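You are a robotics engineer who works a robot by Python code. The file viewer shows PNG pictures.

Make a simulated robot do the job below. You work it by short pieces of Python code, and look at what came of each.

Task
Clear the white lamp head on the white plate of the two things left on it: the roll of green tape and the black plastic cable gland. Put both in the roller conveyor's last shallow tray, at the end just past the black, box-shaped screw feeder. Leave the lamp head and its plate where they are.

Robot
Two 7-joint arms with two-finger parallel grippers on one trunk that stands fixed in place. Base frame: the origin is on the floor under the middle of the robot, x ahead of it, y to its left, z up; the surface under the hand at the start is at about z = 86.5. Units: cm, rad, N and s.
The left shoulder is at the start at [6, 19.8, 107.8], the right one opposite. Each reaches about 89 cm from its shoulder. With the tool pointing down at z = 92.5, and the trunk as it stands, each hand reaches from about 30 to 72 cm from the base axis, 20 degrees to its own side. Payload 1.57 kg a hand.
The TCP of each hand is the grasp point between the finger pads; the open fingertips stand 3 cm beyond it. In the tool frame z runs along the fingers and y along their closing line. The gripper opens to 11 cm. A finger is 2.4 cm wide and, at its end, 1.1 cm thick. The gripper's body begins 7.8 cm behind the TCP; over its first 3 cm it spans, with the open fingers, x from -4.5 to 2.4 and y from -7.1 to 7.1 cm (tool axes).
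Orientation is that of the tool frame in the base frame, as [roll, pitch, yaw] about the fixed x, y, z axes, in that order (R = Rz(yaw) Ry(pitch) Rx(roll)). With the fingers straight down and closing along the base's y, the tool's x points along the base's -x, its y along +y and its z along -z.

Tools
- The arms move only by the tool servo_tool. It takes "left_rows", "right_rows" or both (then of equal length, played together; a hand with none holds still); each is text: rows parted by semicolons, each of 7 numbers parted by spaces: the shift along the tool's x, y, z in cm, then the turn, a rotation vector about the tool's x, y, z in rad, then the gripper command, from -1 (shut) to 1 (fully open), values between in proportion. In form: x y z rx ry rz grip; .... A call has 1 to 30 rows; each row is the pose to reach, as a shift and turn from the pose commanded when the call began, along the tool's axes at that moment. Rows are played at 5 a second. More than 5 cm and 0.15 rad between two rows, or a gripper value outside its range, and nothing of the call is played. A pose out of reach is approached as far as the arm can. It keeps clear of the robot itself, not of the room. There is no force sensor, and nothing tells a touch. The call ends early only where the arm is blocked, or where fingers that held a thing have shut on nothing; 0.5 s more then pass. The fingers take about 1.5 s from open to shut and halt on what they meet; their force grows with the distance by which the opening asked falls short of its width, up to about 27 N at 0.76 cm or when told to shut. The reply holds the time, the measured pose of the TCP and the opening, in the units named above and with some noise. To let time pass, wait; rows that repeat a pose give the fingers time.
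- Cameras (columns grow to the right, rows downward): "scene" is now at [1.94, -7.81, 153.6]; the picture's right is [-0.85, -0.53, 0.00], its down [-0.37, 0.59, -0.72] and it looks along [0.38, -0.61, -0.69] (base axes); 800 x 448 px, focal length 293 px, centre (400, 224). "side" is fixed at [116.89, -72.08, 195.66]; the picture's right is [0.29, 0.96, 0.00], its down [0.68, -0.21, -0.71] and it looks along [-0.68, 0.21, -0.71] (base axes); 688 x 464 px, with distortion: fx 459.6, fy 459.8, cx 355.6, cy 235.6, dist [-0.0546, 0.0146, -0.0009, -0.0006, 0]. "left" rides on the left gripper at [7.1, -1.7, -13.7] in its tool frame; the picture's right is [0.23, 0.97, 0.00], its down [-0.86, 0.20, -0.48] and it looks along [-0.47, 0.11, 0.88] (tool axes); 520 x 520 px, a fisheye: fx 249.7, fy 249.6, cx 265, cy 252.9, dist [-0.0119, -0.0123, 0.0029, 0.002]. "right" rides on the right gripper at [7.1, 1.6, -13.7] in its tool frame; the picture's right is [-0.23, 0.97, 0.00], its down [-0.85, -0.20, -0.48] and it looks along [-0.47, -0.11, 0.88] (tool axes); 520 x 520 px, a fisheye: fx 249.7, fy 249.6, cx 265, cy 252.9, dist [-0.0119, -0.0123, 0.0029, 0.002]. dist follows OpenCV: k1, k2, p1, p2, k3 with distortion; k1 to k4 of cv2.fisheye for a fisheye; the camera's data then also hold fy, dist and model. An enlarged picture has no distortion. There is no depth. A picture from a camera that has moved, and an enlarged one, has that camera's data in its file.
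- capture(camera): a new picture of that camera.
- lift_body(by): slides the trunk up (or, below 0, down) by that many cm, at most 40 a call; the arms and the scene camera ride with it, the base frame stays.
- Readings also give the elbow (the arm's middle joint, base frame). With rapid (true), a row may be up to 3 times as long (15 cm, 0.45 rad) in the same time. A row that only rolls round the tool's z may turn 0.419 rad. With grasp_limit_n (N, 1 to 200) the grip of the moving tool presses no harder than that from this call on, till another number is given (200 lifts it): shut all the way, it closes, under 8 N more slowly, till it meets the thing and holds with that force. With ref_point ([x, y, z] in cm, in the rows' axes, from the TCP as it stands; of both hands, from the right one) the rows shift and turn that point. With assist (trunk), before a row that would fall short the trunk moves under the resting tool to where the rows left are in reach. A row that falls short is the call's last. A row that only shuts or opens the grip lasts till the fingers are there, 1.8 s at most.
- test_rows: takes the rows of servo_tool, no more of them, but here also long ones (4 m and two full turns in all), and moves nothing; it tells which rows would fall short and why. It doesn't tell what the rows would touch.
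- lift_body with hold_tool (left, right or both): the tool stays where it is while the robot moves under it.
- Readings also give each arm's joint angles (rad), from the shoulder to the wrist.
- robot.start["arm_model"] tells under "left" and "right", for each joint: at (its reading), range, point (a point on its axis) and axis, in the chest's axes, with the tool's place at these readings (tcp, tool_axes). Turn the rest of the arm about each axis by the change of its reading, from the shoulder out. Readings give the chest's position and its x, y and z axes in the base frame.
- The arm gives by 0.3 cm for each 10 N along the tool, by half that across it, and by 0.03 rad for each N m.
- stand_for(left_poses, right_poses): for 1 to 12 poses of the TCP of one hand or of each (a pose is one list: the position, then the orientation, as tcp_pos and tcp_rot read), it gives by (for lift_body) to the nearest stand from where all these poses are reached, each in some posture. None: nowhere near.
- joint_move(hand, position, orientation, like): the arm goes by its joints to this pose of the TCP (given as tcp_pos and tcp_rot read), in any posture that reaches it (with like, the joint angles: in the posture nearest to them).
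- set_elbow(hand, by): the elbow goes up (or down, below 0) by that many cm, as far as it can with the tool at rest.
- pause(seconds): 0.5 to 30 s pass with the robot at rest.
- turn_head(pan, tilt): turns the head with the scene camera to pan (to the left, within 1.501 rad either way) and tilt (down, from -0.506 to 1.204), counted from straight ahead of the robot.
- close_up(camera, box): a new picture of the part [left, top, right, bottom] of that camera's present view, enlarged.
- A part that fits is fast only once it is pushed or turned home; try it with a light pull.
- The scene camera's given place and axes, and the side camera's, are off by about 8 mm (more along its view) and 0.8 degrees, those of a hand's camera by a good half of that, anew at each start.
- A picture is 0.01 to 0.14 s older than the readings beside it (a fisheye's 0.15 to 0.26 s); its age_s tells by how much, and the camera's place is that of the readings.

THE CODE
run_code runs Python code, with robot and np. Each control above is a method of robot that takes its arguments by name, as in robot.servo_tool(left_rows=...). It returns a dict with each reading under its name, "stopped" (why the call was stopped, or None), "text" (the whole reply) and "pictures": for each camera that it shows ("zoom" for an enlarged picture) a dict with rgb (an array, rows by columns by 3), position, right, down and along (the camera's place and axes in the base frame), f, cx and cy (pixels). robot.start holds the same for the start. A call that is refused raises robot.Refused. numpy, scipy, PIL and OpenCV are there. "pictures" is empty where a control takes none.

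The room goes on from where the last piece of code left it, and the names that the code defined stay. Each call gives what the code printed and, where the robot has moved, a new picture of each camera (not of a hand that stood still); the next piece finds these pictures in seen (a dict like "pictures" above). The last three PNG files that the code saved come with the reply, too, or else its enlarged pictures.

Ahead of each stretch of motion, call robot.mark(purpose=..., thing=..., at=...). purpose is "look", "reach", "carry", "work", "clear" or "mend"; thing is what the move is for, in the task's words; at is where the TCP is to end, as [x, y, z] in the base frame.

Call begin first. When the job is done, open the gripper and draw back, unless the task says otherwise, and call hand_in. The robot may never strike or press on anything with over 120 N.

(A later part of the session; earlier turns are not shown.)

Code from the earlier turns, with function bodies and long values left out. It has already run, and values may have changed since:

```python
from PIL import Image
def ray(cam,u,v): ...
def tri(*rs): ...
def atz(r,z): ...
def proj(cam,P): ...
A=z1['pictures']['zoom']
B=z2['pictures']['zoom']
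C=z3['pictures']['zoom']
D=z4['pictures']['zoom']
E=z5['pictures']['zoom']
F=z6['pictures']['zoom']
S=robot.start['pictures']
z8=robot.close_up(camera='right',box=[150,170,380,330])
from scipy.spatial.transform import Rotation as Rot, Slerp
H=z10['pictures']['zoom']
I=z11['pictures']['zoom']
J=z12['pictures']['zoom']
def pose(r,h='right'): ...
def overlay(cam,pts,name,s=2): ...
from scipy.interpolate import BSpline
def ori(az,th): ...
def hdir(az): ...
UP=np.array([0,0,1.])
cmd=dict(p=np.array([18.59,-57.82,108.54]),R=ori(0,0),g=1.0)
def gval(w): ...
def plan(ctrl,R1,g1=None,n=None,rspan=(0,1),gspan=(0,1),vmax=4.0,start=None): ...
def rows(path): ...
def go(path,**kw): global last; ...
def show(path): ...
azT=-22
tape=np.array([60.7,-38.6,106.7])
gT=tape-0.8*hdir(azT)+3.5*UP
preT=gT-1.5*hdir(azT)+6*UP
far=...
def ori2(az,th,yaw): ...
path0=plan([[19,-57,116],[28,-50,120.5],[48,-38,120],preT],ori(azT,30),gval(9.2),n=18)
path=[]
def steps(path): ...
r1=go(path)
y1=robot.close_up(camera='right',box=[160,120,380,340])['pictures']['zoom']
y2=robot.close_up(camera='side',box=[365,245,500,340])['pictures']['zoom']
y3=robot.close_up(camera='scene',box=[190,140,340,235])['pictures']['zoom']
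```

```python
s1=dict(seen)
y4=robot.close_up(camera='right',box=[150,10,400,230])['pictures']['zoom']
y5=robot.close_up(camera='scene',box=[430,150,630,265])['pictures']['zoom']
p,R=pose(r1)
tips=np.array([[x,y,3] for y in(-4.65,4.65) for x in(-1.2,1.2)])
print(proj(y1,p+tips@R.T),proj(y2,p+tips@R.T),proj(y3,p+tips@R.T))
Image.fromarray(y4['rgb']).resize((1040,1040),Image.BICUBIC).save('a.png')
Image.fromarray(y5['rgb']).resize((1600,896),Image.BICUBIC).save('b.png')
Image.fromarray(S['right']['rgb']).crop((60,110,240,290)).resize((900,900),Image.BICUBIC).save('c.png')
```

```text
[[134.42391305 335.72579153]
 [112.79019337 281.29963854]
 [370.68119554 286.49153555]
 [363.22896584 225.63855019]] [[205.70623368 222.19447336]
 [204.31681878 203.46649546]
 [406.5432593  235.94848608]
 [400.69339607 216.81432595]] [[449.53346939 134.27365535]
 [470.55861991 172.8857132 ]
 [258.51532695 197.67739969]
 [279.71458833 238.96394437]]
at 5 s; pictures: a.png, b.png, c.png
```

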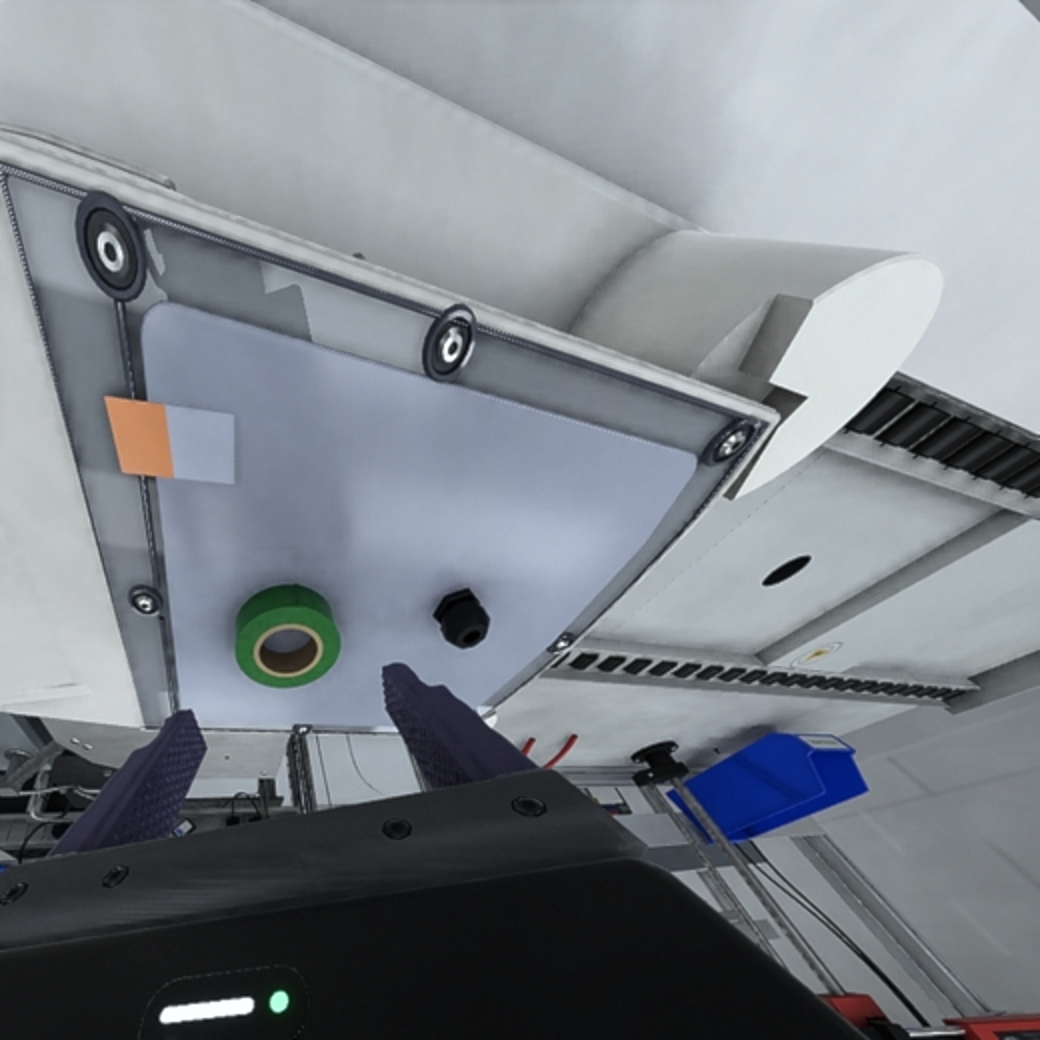

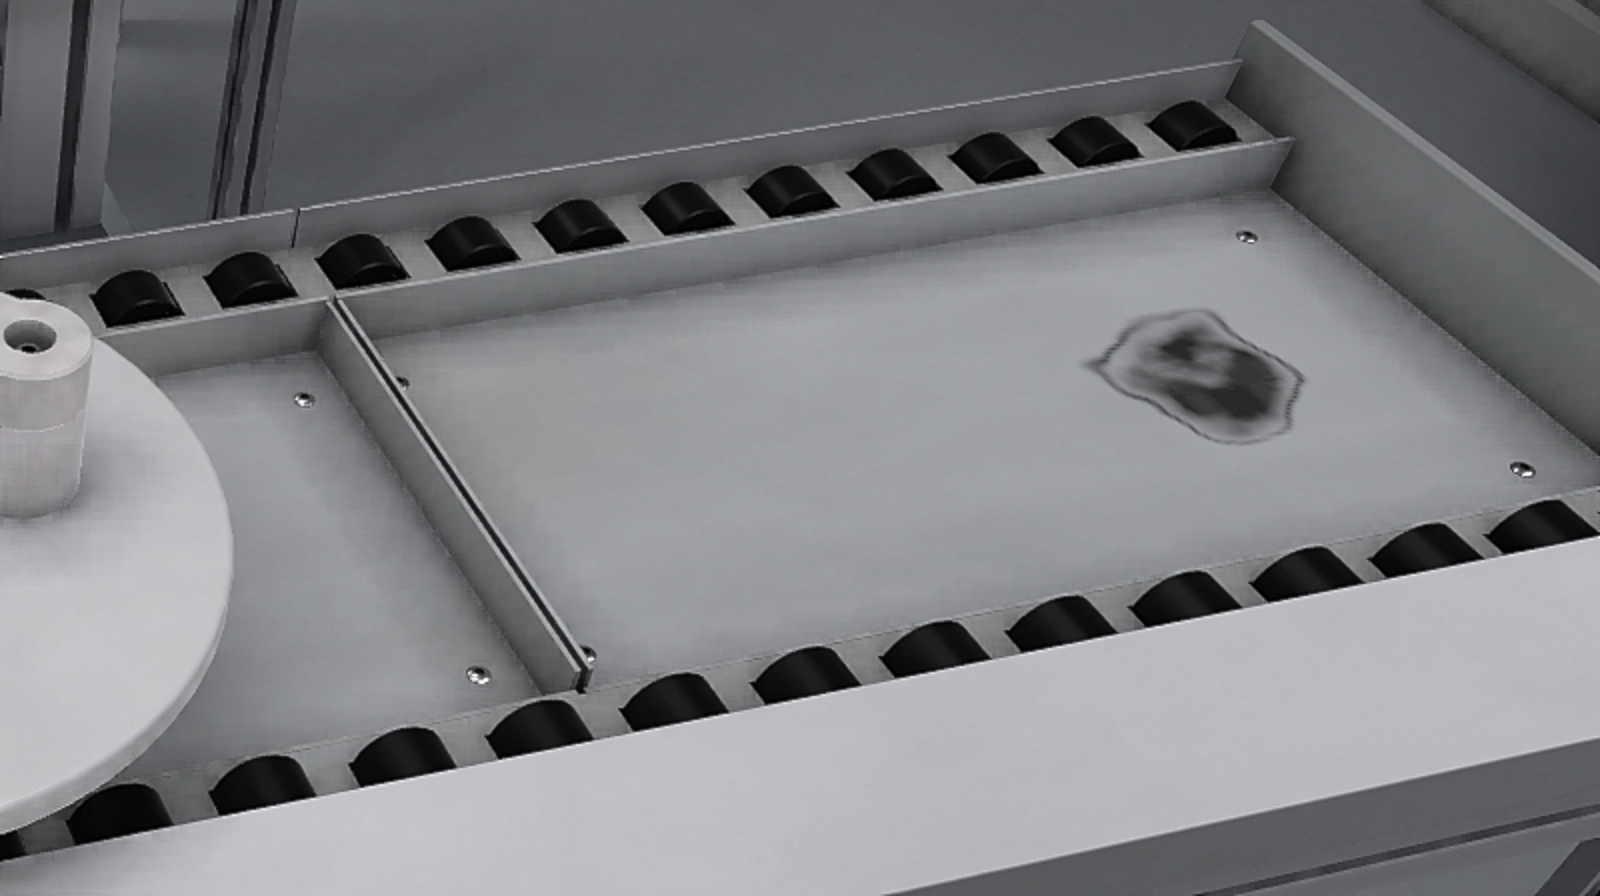

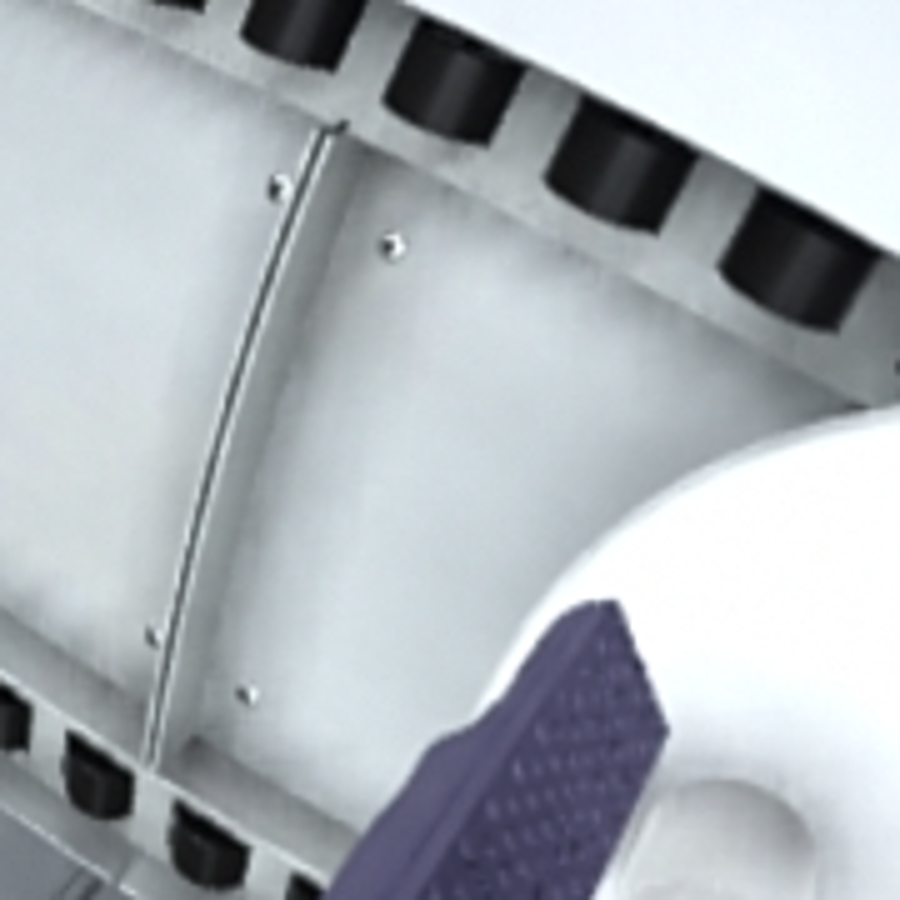

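```python
from scipy.optimize import least_squares
Z8=z8['pictures']['zoom'];R0=S['right']
def c0(u,v): return (60+u/5-.5,110+v/5-.5)
obs={ 'tape':[('scene',A,450,175.5),('side',B,229.5,217),('right',y1,238,187.5)],
'gland':[('scene',A,219,232),('side',B,493,247),('right',y1,495,169.5)],
'smid':[('scene',A,620,189),('side',B,61,150),('right',y1,37.5,125)],
'snear':[('scene',A,361,385),('side',B,408,64),('right',y4,226,174)],
'scorn':[('scene',A,604,341),('side',y2,265,101),('right',y4,55,127)],
'sfar':[('scene',A,411,94),('side',F,392,262),('right',y1,258.5,300)],
'send':[('scene',A,24,283),('side',F,570,245),('right',y4,281,321.5)],
'tab1':[('scene',A,527,285),('side',B,215,89),('right',y4,117,242)],
'tab2':[('scene',A,528,315),('side',B,229,52),('right',y4,117,207)],
'tab3':[('scene',A,622,266),('side',B,118,57),('right',y4,60.5,237)],
'tab4':[('scene',A,623,297),('side',B,134,21),('right',y4,52.5,198)],
't_far':[('scene',D,315,150),('side',C,168,219)],
't_near':[('scene',D,447,261),('side',C,271,141)],
'd_near':[('scene',y5,239,337),('side',J,565,68),('right',R0,*c0(392,246))],
'd_far':[('scene',y5,152,199.5),('side',J,460,178),('right',R0,*c0(247,693))],
'postc':[('scene',y5,15,168),('side',J,640,73)],
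'feed1':[('scene',E,263,287),('side',J,484,253)],
'rail':[('scene',D,677,347),('side',C,327,47)]}
# fingertip corners: (camera, picture, pose, half opening, x sign, y sign, u, v)
P0=pose(robot.start);PL=pose(robot.start,'left');P1=pose(r1)
fo=[('right',Z8,P0,5.5,-1,-1,114,275),('right',Z8,P0,5.5,1,-1,90,219),('right',Z8,P0,5.5,-1,1,417,209),('right',Z8,P0,5.5,1,1,413,147),
('right',y1,P1,4.65,-1,-1,125,324),('right',y1,P1,4.65,1,-1,103,270),('right',y1,P1,4.65,-1,1,375,270),('right',y1,P1,4.65,1,1,370,210),
('side',H,P0,5.5,-1,-1,247,404),('side',H,P0,5.5,-1,1,474,358),
('side',I,PL,5.5,-1,1,414,362),('side',I,PL,5.5,1,1,381,329),('side',I,PL,5.5,-1,-1,215,412),
('side',y2,P1,4.65,-1,-1,209.5,227),('side',y2,P1,4.65,-1,1,415,242),('side',y2,P1,4.65,1,1,409.5,224),
('scene',y3,P1,4.65,1,1,298,244)]
cn=['scene','side','right']
def fix(cam,x):
    M=np.stack([cam['right'],cam['down'],cam['along']],1)
    M2=M@Rot.from_rotvec(x[3:6]).as_matrix()
    c=dict(cam);c['position']=np.array(cam['position'])+M@x[:3];c['right'],c['down'],c['along']=M2.T
    return c
def BA():
    global cal,pts
    names=list(obs)
    X0=np.concatenate([np.zeros(20)]+[tri(*[ray(c,u,v) for _,c,u,v in obs[n]])[0] for n in names])
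    def res(X):
        r=[]
        for i,n in enumerate(cn):
            s=(0.3,0.005) if n=='right' else (0.6,0.009)
            r+=list(X[6*i:6*i+3]/s[0])+list(X[6*i+3:6*i+6]/s[1])
        r+=[X[18]/0.3,X[19]/0.1]
        def e(n,c,P,u,v,sc):
            i=cn.index(n);c2=fix(c,X[6*i:6*i+6]);dep=(P-c2['position'])@c2['along']
            return list((proj(c2,P)[0]-[u,v])/np.hypot(1.0,sc*c['f']/dep))
        for j,n in enumerate(names):
            for k,c,u,v in obs[n]: r+=e(k,c,X[20+3*j:23+3*j],u,v,0.04)
        for k,c,(p,R),h,sx,sy,u,v in fo: r+=e(k,c,p+R@[1.2*sx,sy*(h+X[18]),3+X[19]],u,v,0.1)
        return np.array(r)
    o=least_squares(res,X0,loss='soft_l1',f_scale=2);X=o.x
    cov=np.linalg.inv(o.jac.T@o.jac);sd=np.sqrt(np.diag(cov))
    cal={n:X[6*i:6*i+6] for i,n in enumerate(cn)};pts={n:X[20+3*j:23+3*j] for j,n in enumerate(names)}
    print('rms',np.sqrt((o.fun**2).mean()),'max',abs(o.fun).max(),X[18:20].round(2))
    for n in cn: print(n,cal[n].round(3))
    for j,n in enumerate(names): print(n,pts[n].round(2),sd[20+3*j:23+3*j].round(2))
BA()
Bf=fix(B,cal['side'])
zt=pts['tape'][2]
print('tape dia',np.linalg.norm(atz(ray(Bf,153,215),zt)-atz(ray(Bf,306,220),zt)))
a=atz(ray(Bf,229,280),zt);print('edge',a,[(z,atz(ray(Bf,225,306),z)) for z in (zt-1.7,zt-1.9,zt-2.1)])
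zg=pts['gland'][2]
print('gland cap w',np.linalg.norm(atz(ray(Bf,457,262),zg-1)-atz(ray(Bf,521,266),zg-1)))
print('gland base',[atz(ray(Bf,u,v),zt-1.9) for u,v in((449,287),(470,310),(504,309))])
g1=robot.close_up(camera='right',box=[345,142,402,199])['pictures']['zoom']
g2=robot.close_up(camera='scene',box=[207,196,237,226])['pictures']['zoom']
g3=robot.close_up(camera='side',box=[455,303,487,331])['pictures']['zoom']
for n,g in zip('abc',(g1,g2,g3)): Image.fromarray(np.clip((g['rgb']/255.)**0.45*255,0,255).astype(np.uint8)).save(n+'.png')
```

```text
rms 0.6215424192932876 max 3.228777218422808 [ 0.07 -0.  ]
scene [-1.810e-01 -1.660e-01 -1.937e+00 -1.100e-02  1.000e-03  1.400e-02]
side [ 0.008 -0.374  0.391 -0.002 -0.003 -0.006]
right [ 0.13   0.158  0.785 -0.008  0.001 -0.   ]
tape [ 60.73 -38.2  108.76] [0.07 0.06 0.1 ]
gland [ 65.73 -29.03 109.74] [0.07 0.06 0.1 ]
smid [ 54.42 -43.11 107.14] [0.07 0.06 0.11]
snear [ 54.34 -26.93 107.16] [0.07 0.06 0.11]
scorn [ 46.93 -34.63 107.17] [0.08 0.06 0.11]
sfar [ 70.64 -43.2  107.1 ] [0.11 0.08 0.13]
send [ 74.35 -23.09 107.03] [0.11 0.09 0.13]
tab1 [ 53.1  -35.53 107.  ] [0.07 0.06 0.11]
tab2 [ 51.41 -34.09 107.04] [0.07 0.06 0.11]
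tab3 [ 50.19 -38.92 106.96] [0.07 0.06 0.11]
tab4 [ 48.51 -37.4  106.95] [0.07 0.06 0.11]
t_far [ -12.03 -123.67   86.79] [0.31 0.29 0.35]
t_near [ -24.7  -110.99   86.83] [0.34 0.27 0.35]
d_near [ 10.88 -75.34  86.71] [0.16 0.14 0.25]
d_far [ 23.56 -88.13  86.64] [0.16 0.15 0.24]
postc [ 28.64 -67.86 102.16] [0.13 0.12 0.17]
feed1 [ 46.15 -84.37 102.75] [0.14 0.12 0.2 ]
rail [ -39.3  -102.05   91.14] [0.38 0.27 0.36]
tape dia 6.226756780218738
edge [ 63.58 -39.43 108.76] [(np.float64(107.06009535726274), array([ 63.67, -39.44, 107.06])), (np.float64(106.86009535726274), array([ 63.55, -39.37, 106.86])), (np.float64(106.66009535726275), array([ 63.43, -39.29, 106.66]))]
gland cap w 2.5480384612481792
gland base [array([ 65.31, -30.26, 106.86]), array([ 66.56, -29.94, 106.86]), array([ 66.91, -28.6 , 106.86])]
at 5 s; pictures: a.png, b.png, c.png
```

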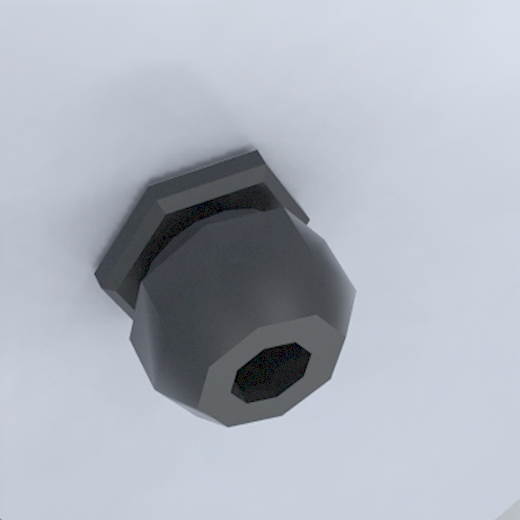

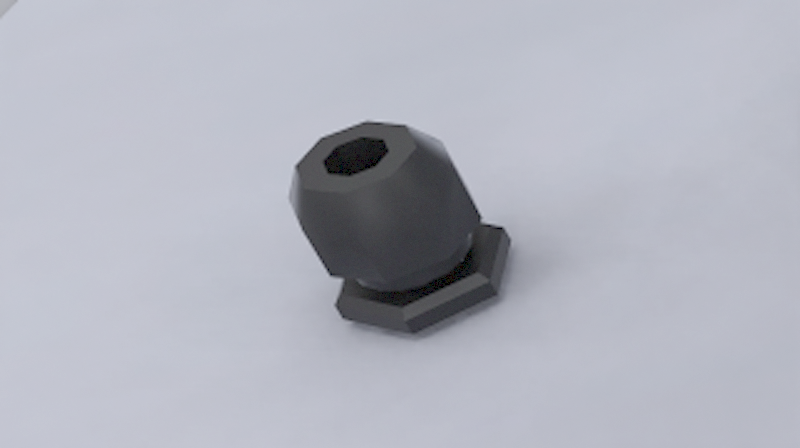

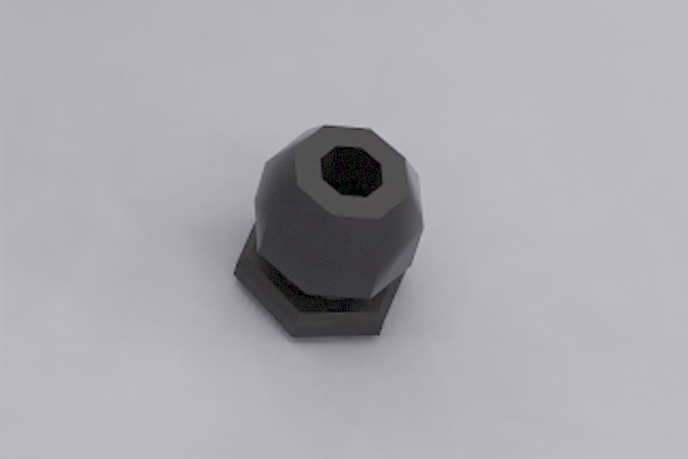

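```python
ZL=106.86
tape=np.array([60.73,-38.2,ZL])
gT=tape-0.8*hdir(azT)+3.45*UP
path=plan([gT+[-0.3,0.1,2.5],gT],ori(azT,30),n=6)
path+=[(gT,ori(azT,30),-1)]
t=robot.test_rows(right_rows=rows(path))['text'];print(t)
if 'every row' in t:
    robot.mark(purpose='reach',thing='roll of green tape',at=gT.round(1).tolist())
    r2=go(path,grasp_limit_n=15)
    w1=robot.close_up(camera='right',box=[160,140,380,360])['pictures']['zoom']
    w2=robot.close_up(camera='side',box=[375,260,495,340])['pictures']['zoom']
```

```text
every row is in reach
t 8.3 stopped None pos [ 59.91 -37.87 110.34] err [-0.08  0.03  0.03] rot err [0.002 0.006 0.002] open 6.07 elbow [18.17, -19.07, 136.03] q [2.217, -0.524, 1.723, 1.573, 0.26, 0.812, -0.108] chest [0.18, -0.16, 107.8]
at 8 s; pictures: scene, right, side, 031_zoom.png, 032_zoom.png
```

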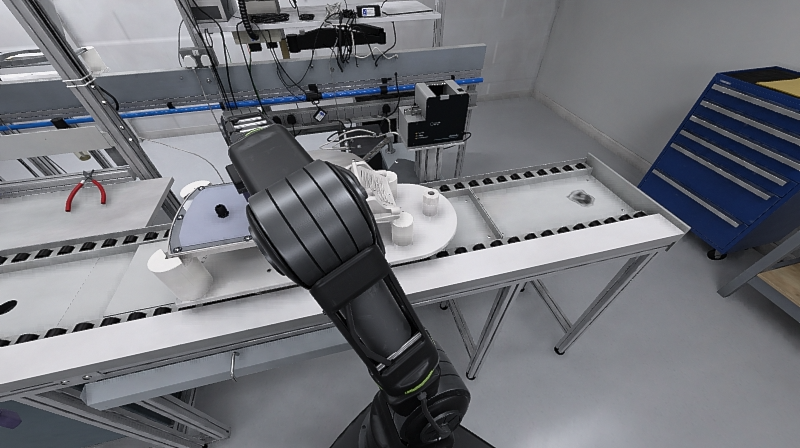

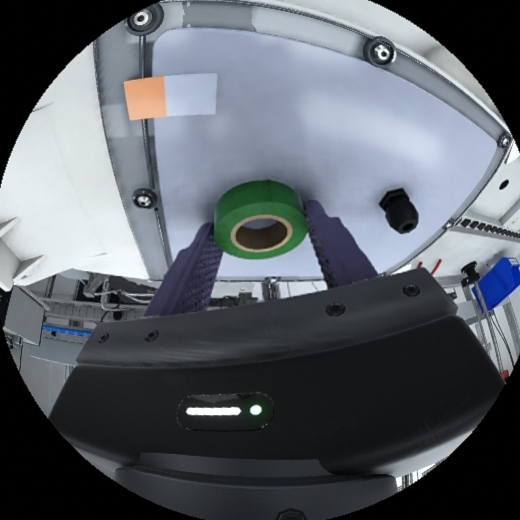

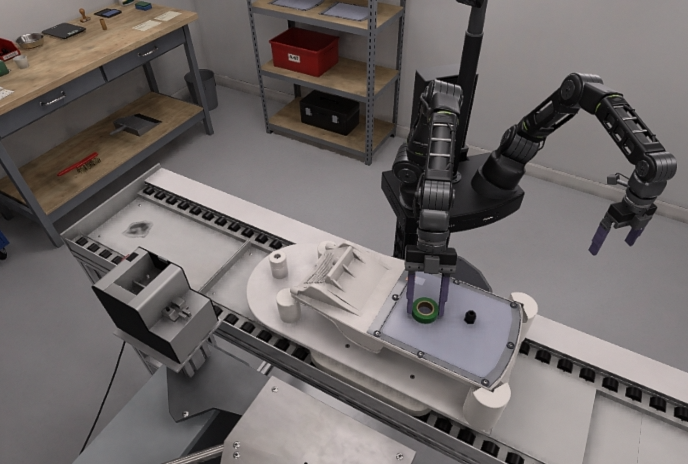

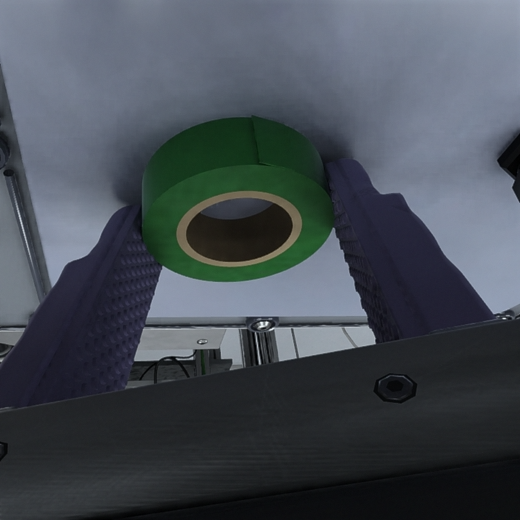

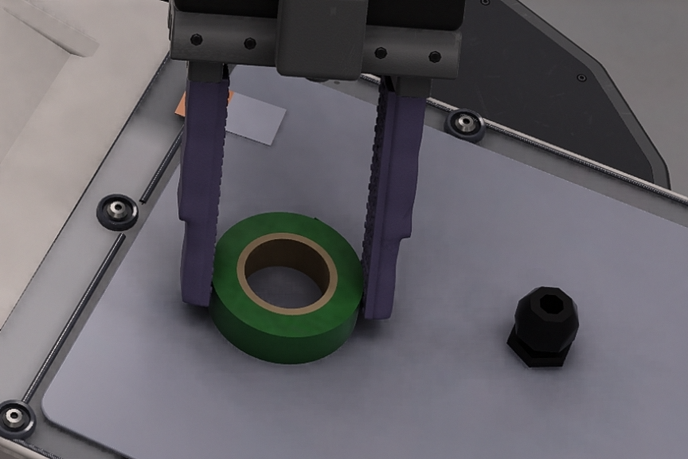

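```python
O=np.array([7.84,-78.38,86.5]);U=np.array([-.707,-.707,0]);W=np.array([.707,-.707,0])
azP=-85
spotT=O+15*U+7*W
pT=spotT-0.8*hdir(azP)+3.5*UP
path=plan([gT+9*UP,[54,-49,122],[35,-70,120],[10,-87,110],pT+[0.3,0.3,11],pT+5*UP],ori(azP,30),n=30,rspan=(0.05,0.9))
show(path);print(steps(path))
t=robot.test_rows(right_rows=rows(path))['text'];print(t)
t2=robot.test_rows(right_rows=rows(path[1::2]+[(pT,ori(azP,30),-1),(pT-0.5*UP,ori(azP,30),-1)]))['text'];print(t2)
if 'every row' in t and 'every row' in t2:
    robot.mark(purpose='carry',thing='roll of green tape',at=pT.round(1).tolist())
    r3=go(path)
    w3=robot.close_up(camera='right',box=[160,140,380,360])['pictures']['zoom']
    w4=robot.close_up(camera='side',box=[120,170,280,290])['pictures']['zoom']
```

```text
[ 60.  -37.9 110.6] -1.0
[ 60.  -37.9 111.6] -1.0
[ 59.9 -38.1 113.3] -1.0
[ 59.5 -38.8 115.5] -1.0
[ 58.6 -40.3 117.9] -1.0
[ 56.9 -43.  119.7] -1.0
[ 54.8 -46.3 120.6] -1.0
[ 52.5 -49.5 121. ] -1.0
[ 50.  -52.7 121.1] -1.0
[ 47.5 -55.8 121. ] -1.0
[ 44.8 -58.8 120.8] -1.0
[ 42.1 -61.7 120.4] -1.0
[ 39.3 -64.5 119.9] -1.0
[ 36.4 -67.2 119.3] -1.0
[ 33.5 -69.8 118.5] -1.0
[ 30.5 -72.3 117.6] -1.0
[ 27.4 -74.7 116.6] -1.0
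[ 24.3 -77.  115.4] -1.0
[ 21.3 -79.2 114.2] -1.0
[ 18.2 -81.4 112.8] -1.0
[ 15.2 -83.6 111.2] -1.0
[ 12.3 -85.6 109.4] -1.0
[  9.4 -87.6 107.4] -1.0
[  6.8 -89.6 105.1] -1.0
[  4.7 -91.1 102.5] -1.0
[  3.3 -92.2 100.1] -1.0
[  2.6 -92.8  97.9] -1.0
[  2.2 -93.   96.3] -1.0
[  2.1 -93.1  95.3] -1.0
[  2.1 -93.1  95. ] -1.0
(np.float64(4.008215990340773), 0.05389987395864875)
every row is in reach
every row is in reach
t 15.2 stopped None pos [  2.11 -93.07  94.96] err [-0.    0.07 -0.04] rot err [ 0.004 -0.002  0.001] open 6.07 elbow [0.58, -47.44, 120.98] q [1.902, 0.693, 0.524, 0.831, -0.316, 0.81, -0.052] chest [0.06, -0.1, 107.81]
at 15 s; pictures: scene, right, side, 037_zoom.png, 038_zoom.png
```

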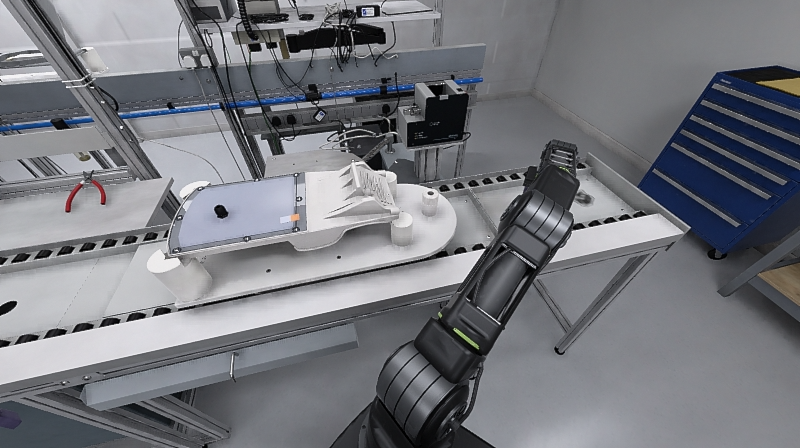

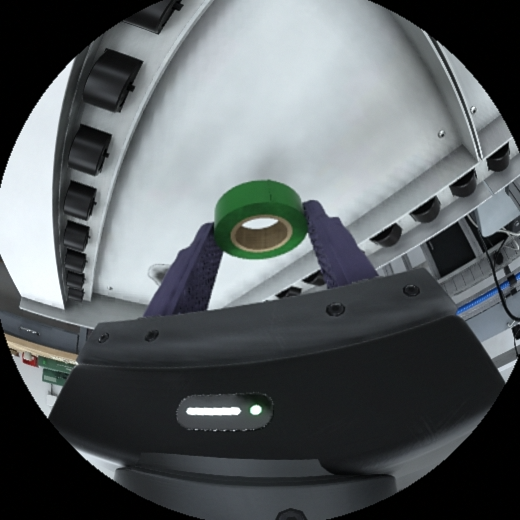

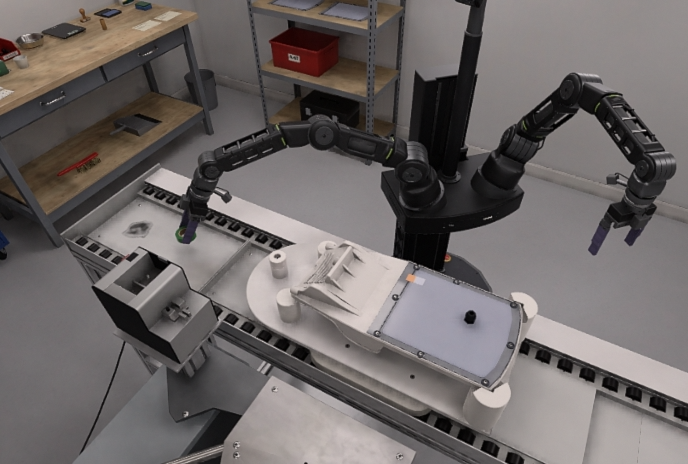

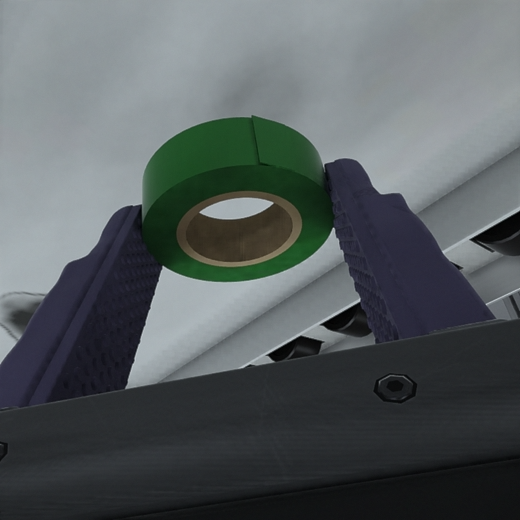

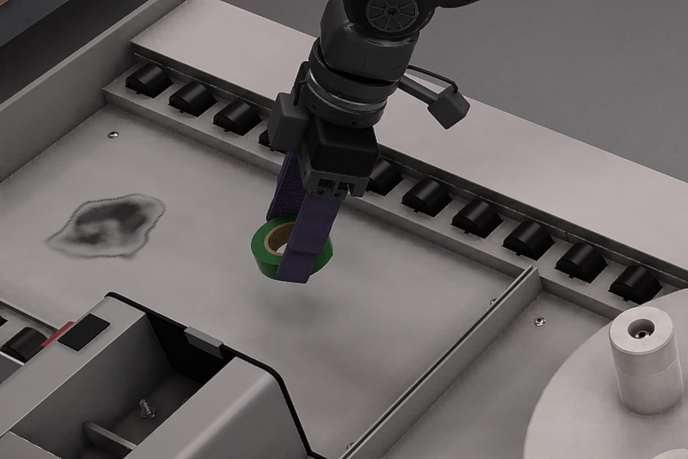

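```python
s3=dict(seen)
w5=robot.close_up(camera='right',box=[425,95,490,150])['pictures']['zoom']
print(proj(fix(w5,cal['right']),[pts['d_far'],[20.5,-91.2,86.65]]))
g1f=fix(g1,cal['right']);g3f=fix(g3,cal['side'])
c=pts['gland']
for u,v in((234,272),(294,337),(379,334)):
    q=atz(ray(g3f,u,v),ZL+0.05)-c;print('hex',q.round(2),np.hypot(*q[:2]).round(2),np.degrees(np.arctan2(q[1],q[0])).round())
for u,v in((94,273),(149,186),(257,150)):
    q=atz(ray(g1f,u,v),ZL+0.05)-c;print('hex',q.round(2),np.hypot(*q[:2]).round(2),np.degrees(np.arctan2(q[1],q[0])).round())
for u,v in((322,125),(370,128),(405,157),(410,195),(381,219),(333,215),(298,187),(294,149)):
    q=atz(ray(g3f,u,v),c[2])-c;print('oct',q.round(2),np.hypot(*q[:2]).round(2),np.degrees(np.arctan2(q[1],q[0])).round())
```

```text
[[274.46674679 384.45098149]
 [151.63984887 473.0989384 ]]
hex [-0.49 -1.2  -2.83] 1.29 -112.0
hex [ 0.86 -0.85 -2.83] 1.2 -45.0
hex [ 1.18  0.43 -2.83] 1.25 20.0
hex [-0.14 -1.28 -2.83] 1.28 -96.0
hex [-1.1  -0.31 -2.83] 1.15 -165.0
hex [-0.74  1.01 -2.83] 1.26 126.0
oct [-0.9  -0.04  0.  ] 0.91 -178.0
oct [-0.64  0.63  0.  ] 0.9 135.0
oct [-0.01  0.9   0.  ] 0.9 91.0
oct [0.64 0.65 0.  ] 0.91 46.0
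oct [0.91 0.02 0.  ] 0.91 2.0
oct [ 0.64 -0.64  0.  ] 0.9 -45.0
oct [ 0.03 -0.91  0.  ] 0.91 -88.0
oct [-0.62 -0.65  0.  ] 0.9 -134.0
at 15 s; pictures: 040_zoom.png
```

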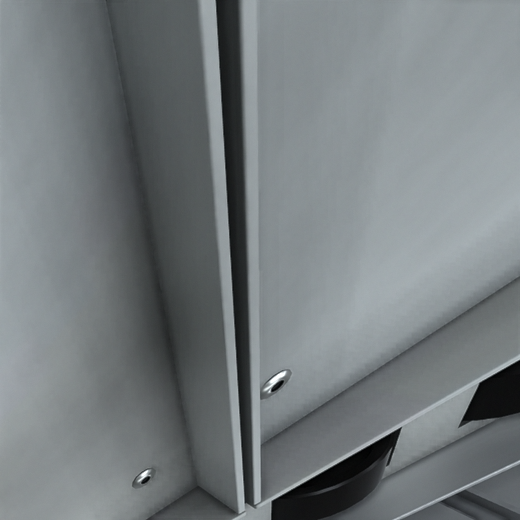

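```python
robot.mark(purpose='carry',thing='roll of green tape',at=pT.round(1).tolist())
path=plan([pT],ori(azP,30),n=6)
path+=[(pT,ori(azP,30),gval(8.3))]
r4=go(path[:-1])
robot.mark(purpose='clear',thing='roll of green tape',at=(pT+6*UP).round(1).tolist())
up=pT+6*UP-1.0*hdir(azP)+np.array([0.5,0,0])
st=dict(p=pT,R=ori(azP,30),g=gval(8.3))
r5=go([path[-1]]+plan([pT+3*UP,up],ori(azP,30),n=4,start=st))
w6=robot.close_up(camera='side',box=[120,170,280,290])['pictures']['zoom']
```

```text
t 16.9 stopped None pos [  2.08 -92.93  89.99] err [-0.03  0.21 -0.01] rot err [ 0.005 -0.001 -0.   ] open 6.07 elbow [0.42, -48.09, 119.31] q [1.89, 0.749, 0.496, 0.874, -0.323, 0.71, -0.045] chest [0.05, -0.11, 107.81]
t 18.7 stopped None pos [  2.47 -92.    95.97] err [-0.06  0.14 -0.03] rot err [ 0.005 -0.    -0.001] open 8.27 elbow [0.59, -46.48, 122.86] q [1.918, 0.625, 0.508, 0.92, -0.281, 0.785, -0.049] chest [0.05, -0.09, 107.81]
at 19 s; pictures: scene, right, side, 043_zoom.png
```

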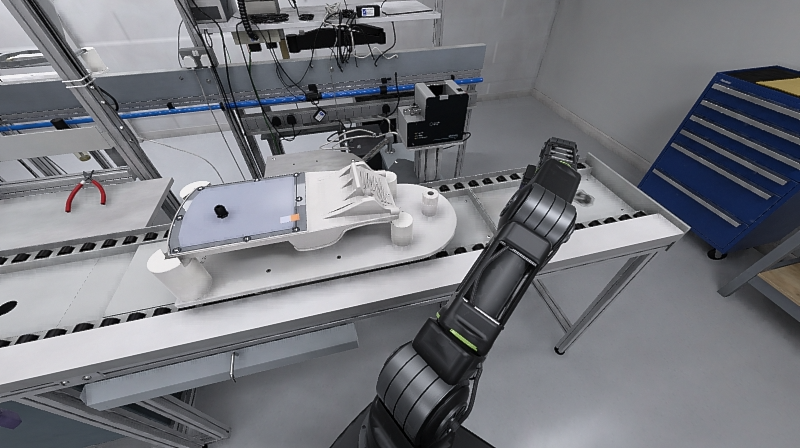

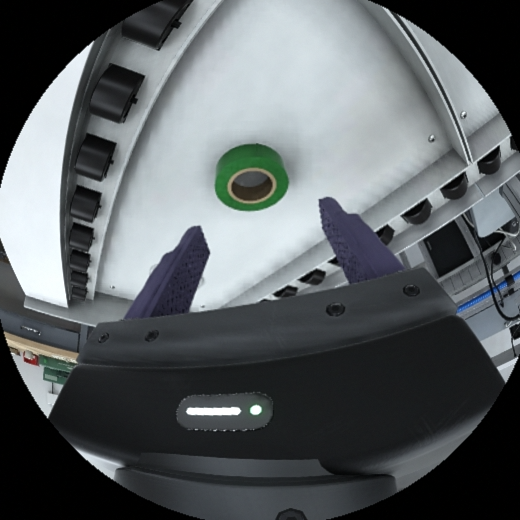

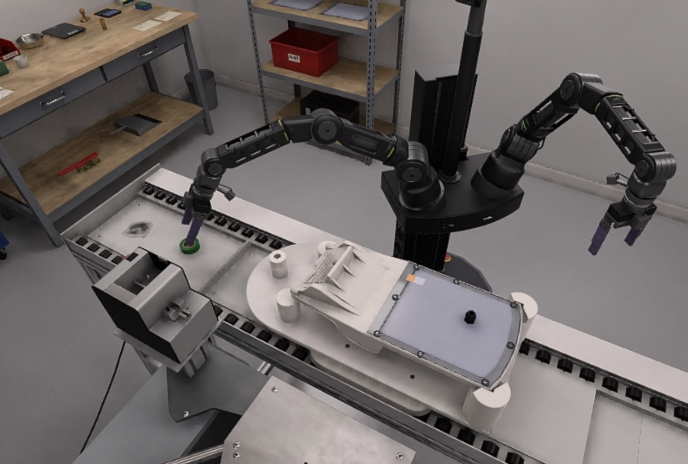

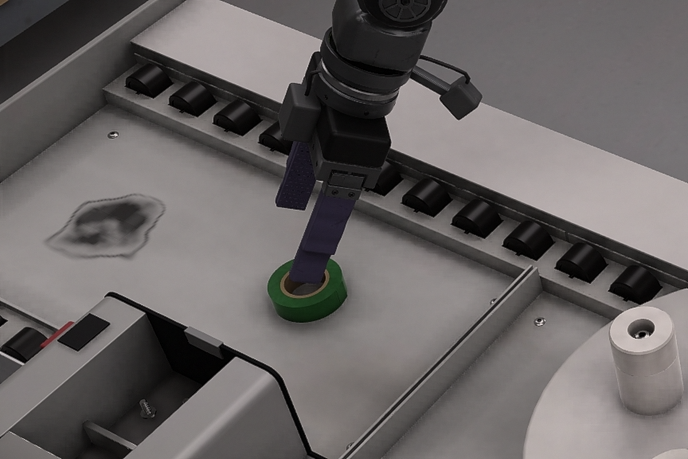

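```python
azG=-21.5
gland=np.array([65.73,-29.03,ZL])
gG=gland-0.8*hdir(azG)+3.85*UP
preG=gG+5*UP-1.0*hdir(azG)
path=plan([[5,-89,104],[17,-80,116],[40,-63,121.5],[57,-42,120.5],preG+[-1.5,-2,3],preG],ori(azG,30),gval(5.5),n=30,rspan=(0.05,0.92))
show(path);print(steps(path))
t=robot.test_rows(right_rows=rows(path))['text'];print(t)
t2=robot.test_rows(right_rows=rows(path[1::2]+[(gG,ori(azG,30),0)]))['text'];print(t2)
if 'every row' in t and 'every row' in t2:
    robot.mark(purpose='reach',thing='black plastic cable gland',at=gG.round(1).tolist())
    r6=go(path)
    w7=robot.close_up(camera='right',box=[190,130,340,280])['pictures']['zoom']
    w8=robot.close_up(camera='side',box=[415,260,530,337])['pictures']['zoom']
    print(proj(fix(w7,cal['right']),pts['gland']),proj(fix(w8,cal['side']),pts['gland']))
```

```text
[  2.6 -92.   96.3] 0.51
[  2.9 -91.6  97.2] 0.5
[  3.5 -91.   98.7] 0.49
[  4.5 -90.  100.7] 0.48
[  5.9 -88.7 103.1] 0.46
[  7.9 -87.  105.8] 0.45
[ 10.4 -85.  108.4] 0.42
[ 13.1 -83.  110.7] 0.4
[ 15.9 -80.8 112.8] 0.38
[ 18.9 -78.6 114.5] 0.36
[ 22.  -76.3 116. ] 0.34
[ 25.1 -73.9 117.3] 0.32
[ 28.3 -71.5 118.3] 0.3
[ 31.4 -69.  119.1] 0.28
[ 34.5 -66.4 119.8] 0.25
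[ 37.6 -63.6 120.2] 0.23
[ 40.6 -60.8 120.6] 0.21
[ 43.4 -57.9 120.8] 0.19
[ 46.2 -54.8 120.8] 0.17
[ 48.9 -51.7 120.8] 0.15
[ 51.4 -48.4 120.7] 0.13
[ 53.8 -45.1 120.4] 0.11
[ 56.1 -41.7 120.1] 0.08
[ 58.3 -38.2 119.7] 0.06
[ 60.2 -35.  119.1] 0.04
[ 61.6 -32.4 118.4] 0.03
[ 62.7 -30.4 117.5] 0.02
[ 63.5 -29.2 116.7] 0.01
[ 63.9 -28.6 116. ] 0.0
[ 64.1 -28.4 115.7] 0.0
(np.float64(4.117677127015461), 0.05307873922492385)
every row is in reach
every row is in reach
t 25.9 stopped None pos [ 64.1  -28.14 115.72] err [0.04 0.23 0.01] rot err [0.004 0.    0.002] open 5.53 elbow [19.65, -16.88, 135.76] q [2.22, -0.585, 1.908, 1.333, 0.129, 0.99, 0.168] chest [0.25, 0.01, 107.74]
[[232.49489326 254.50925456]] [[336.48924169 314.56223521]]
at 26 s; pictures: scene, right, side, 048_zoom.png, 049_zoom.png
```

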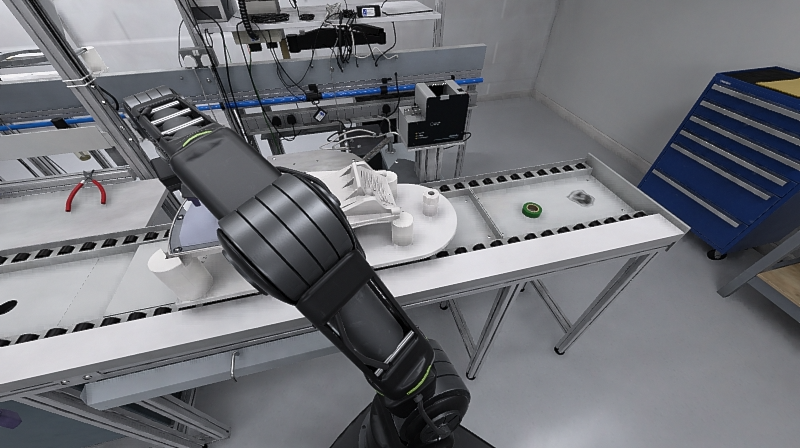

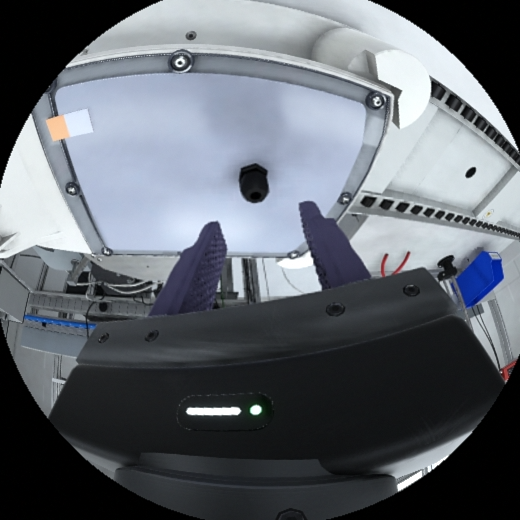

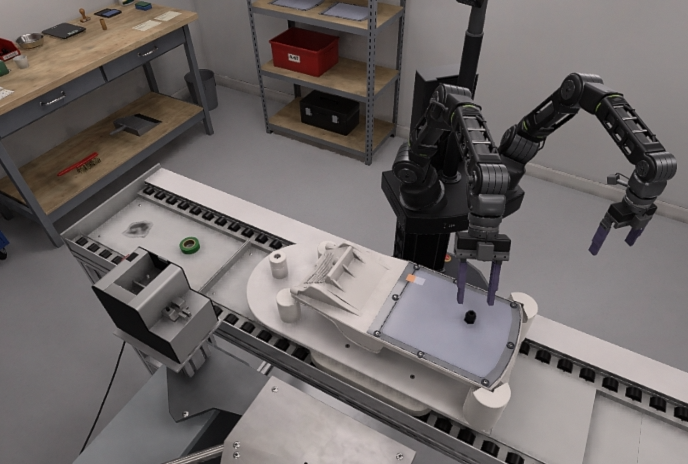

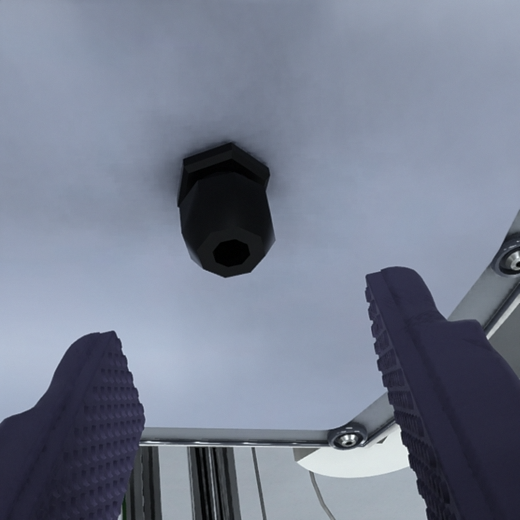

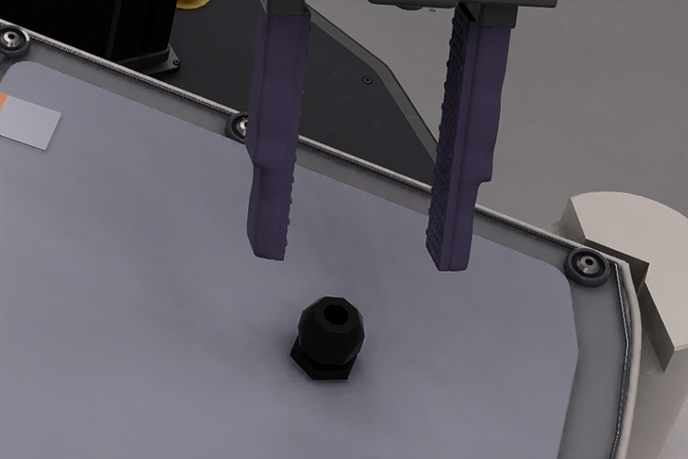

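```python
gG2=gG+np.array([-0.04,-0.2,0.03])
path=plan([gG2+[-0.2,0.1,2.2],gG2],ori(azG,30),n=6)+[(gG2,ori(azG,30),-1)]
t=robot.test_rows(right_rows=rows(path))['text'];print(t)
if 'every row' in t:
    robot.mark(purpose='reach',thing='black plastic cable gland',at=gG.round(1).tolist())
    r7=go(path,grasp_limit_n=12)
    w7=robot.close_up(camera='right',box=[190,160,340,310])['pictures']['zoom']
    w8=robot.close_up(camera='side',box=[415,270,530,347])['pictures']['zoom']
    print(proj(fix(w7,cal['right']),pts['gland']),proj(fix(w8,cal['side']),pts['gland']))
```

```text
every row is in reach
t 29.8 stopped None pos [ 65.04 -28.89 110.8 ] err [0.09 0.05 0.06] rot err [0.    0.003 0.002] open 2.26 elbow [20.92, -15.9, 134.63] q [2.255, -0.646, 1.901, 1.424, 0.216, 0.864, 0.11] chest [0.26, 0.01, 107.75]
[[259.02398043 278.53326244]] [[336.2911893  255.26010086]]
at 30 s; pictures: scene, right, side, 053_zoom.png, 054_zoom.png
```

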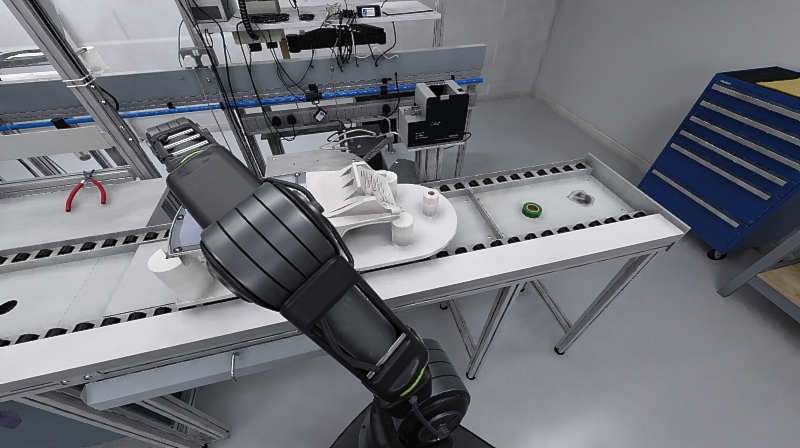

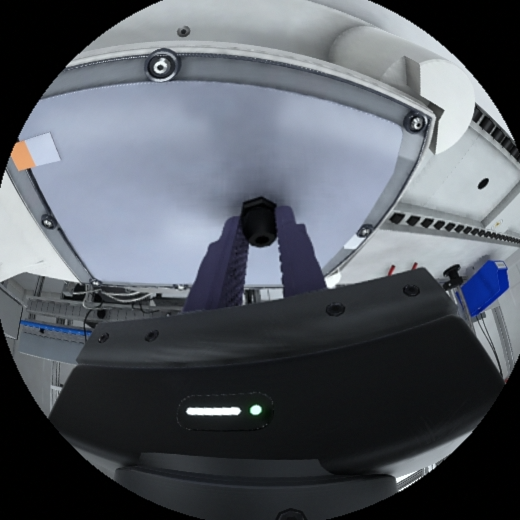

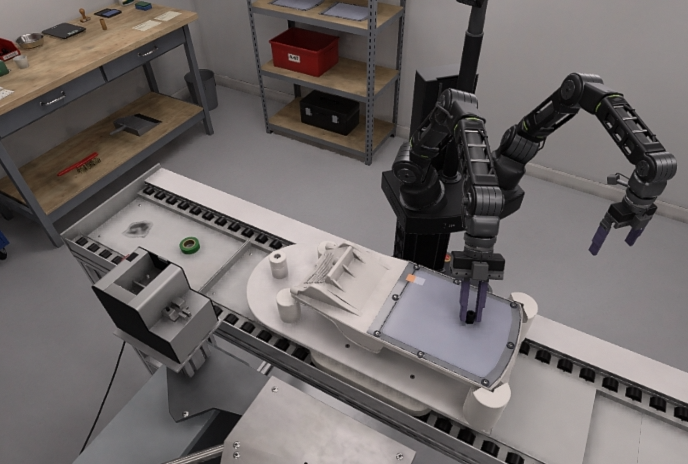

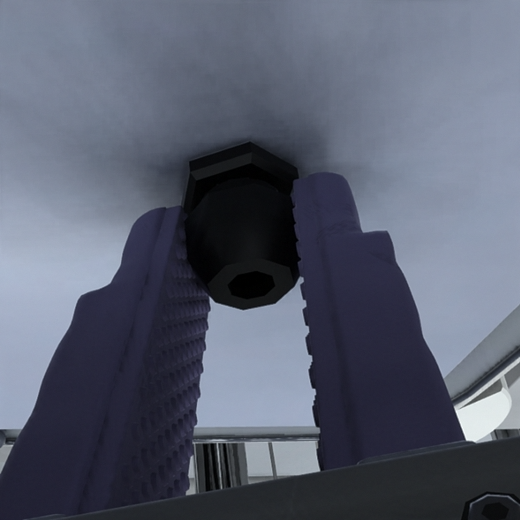

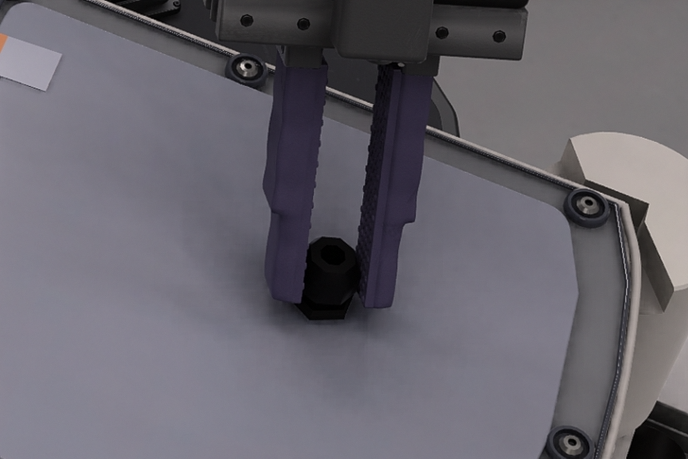

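```python
azQ=-78
spotG=O+5.5*U+8*W
pG=spotG-0.8*hdir(azQ)+3.94*UP
path=plan([gG2+8*UP,[60,-40,121.5],[41,-63,122],[17,-81,112],pG+[0.3,0.3,11],pG+4*UP],ori(azQ,30),n=30,rspan=(0.1,0.9))
show(path);print(steps(path))
t=robot.test_rows(right_rows=rows(path))['text'];print(t)
t2=robot.test_rows(right_rows=rows(path[1::2]+[(pG,ori(azQ,30),-1)]))['text'];print(t2)
if 'every row' in t and 'every row' in t2:
    robot.mark(purpose='carry',thing='black plastic cable gland',at=pG.round(1).tolist())
    r8=go(path)
    w9=robot.close_up(camera='right',box=[190,160,340,310])['pictures']['zoom']
    w10=robot.close_up(camera='side',box=[145,195,275,290])['pictures']['zoom']
```

```text
[ 64.9 -28.9 111.1] -1.0
[ 64.9 -29.  112.1] -1.0
[ 64.8 -29.3 113.8] -1.0
[ 64.4 -30.1 116. ] -1.0
[ 63.4 -32.  118.1] -1.0
[ 61.8 -34.9 119.7] -1.0
[ 59.8 -38.4 120.5] -1.0
[ 57.6 -41.8 121. ] -1.0
[ 55.2 -45.1 121.3] -1.0
[ 52.8 -48.3 121.4] -1.0
[ 50.2 -51.5 121.5] -1.0
[ 47.5 -54.6 121.3] -1.0
[ 44.8 -57.6 121.1] -1.0
[ 41.9 -60.4 120.6] -1.0
[ 39.  -63.2 120. ] -1.0
[ 36.1 -65.9 119.2] -1.0
[ 33.1 -68.5 118.2] -1.0
[ 30.1 -71.  117. ] -1.0
[ 27.  -73.4 115.7] -1.0
[ 24.1 -75.7 114.2] -1.0
[ 21.2 -78.  112.4] -1.0
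[ 18.3 -80.1 110.4] -1.0
[ 15.7 -82.2 108.1] -1.0
[ 13.3 -84.  105.3] -1.0
[ 11.5 -85.5 102.4] -1.0
[ 10.4 -86.4  99.7] -1.0
[  9.8 -86.8  97.5] -1.0
[  9.5 -87.   95.8] -1.0
[  9.5 -87.1  94.8] -1.0
[  9.4 -87.1  94.4] -1.0
(np.float64(4.076181497306844), 0.05135994934254174)
every row is in reach
every row is in reach
t 36.8 stopped None pos [  9.49 -87.07  94.52] err [0.05 0.07 0.08] rot err [-0.002  0.004 -0.003] open 2.26 elbow [2.38, -43.6, 127.19] q [1.916, 0.443, 0.525, 1.295, -0.255, 0.586, -0.049] chest [0.05, -0.24, 107.76]
at 37 s; pictures: scene, right, side, 059_zoom.png, 060_zoom.png
```

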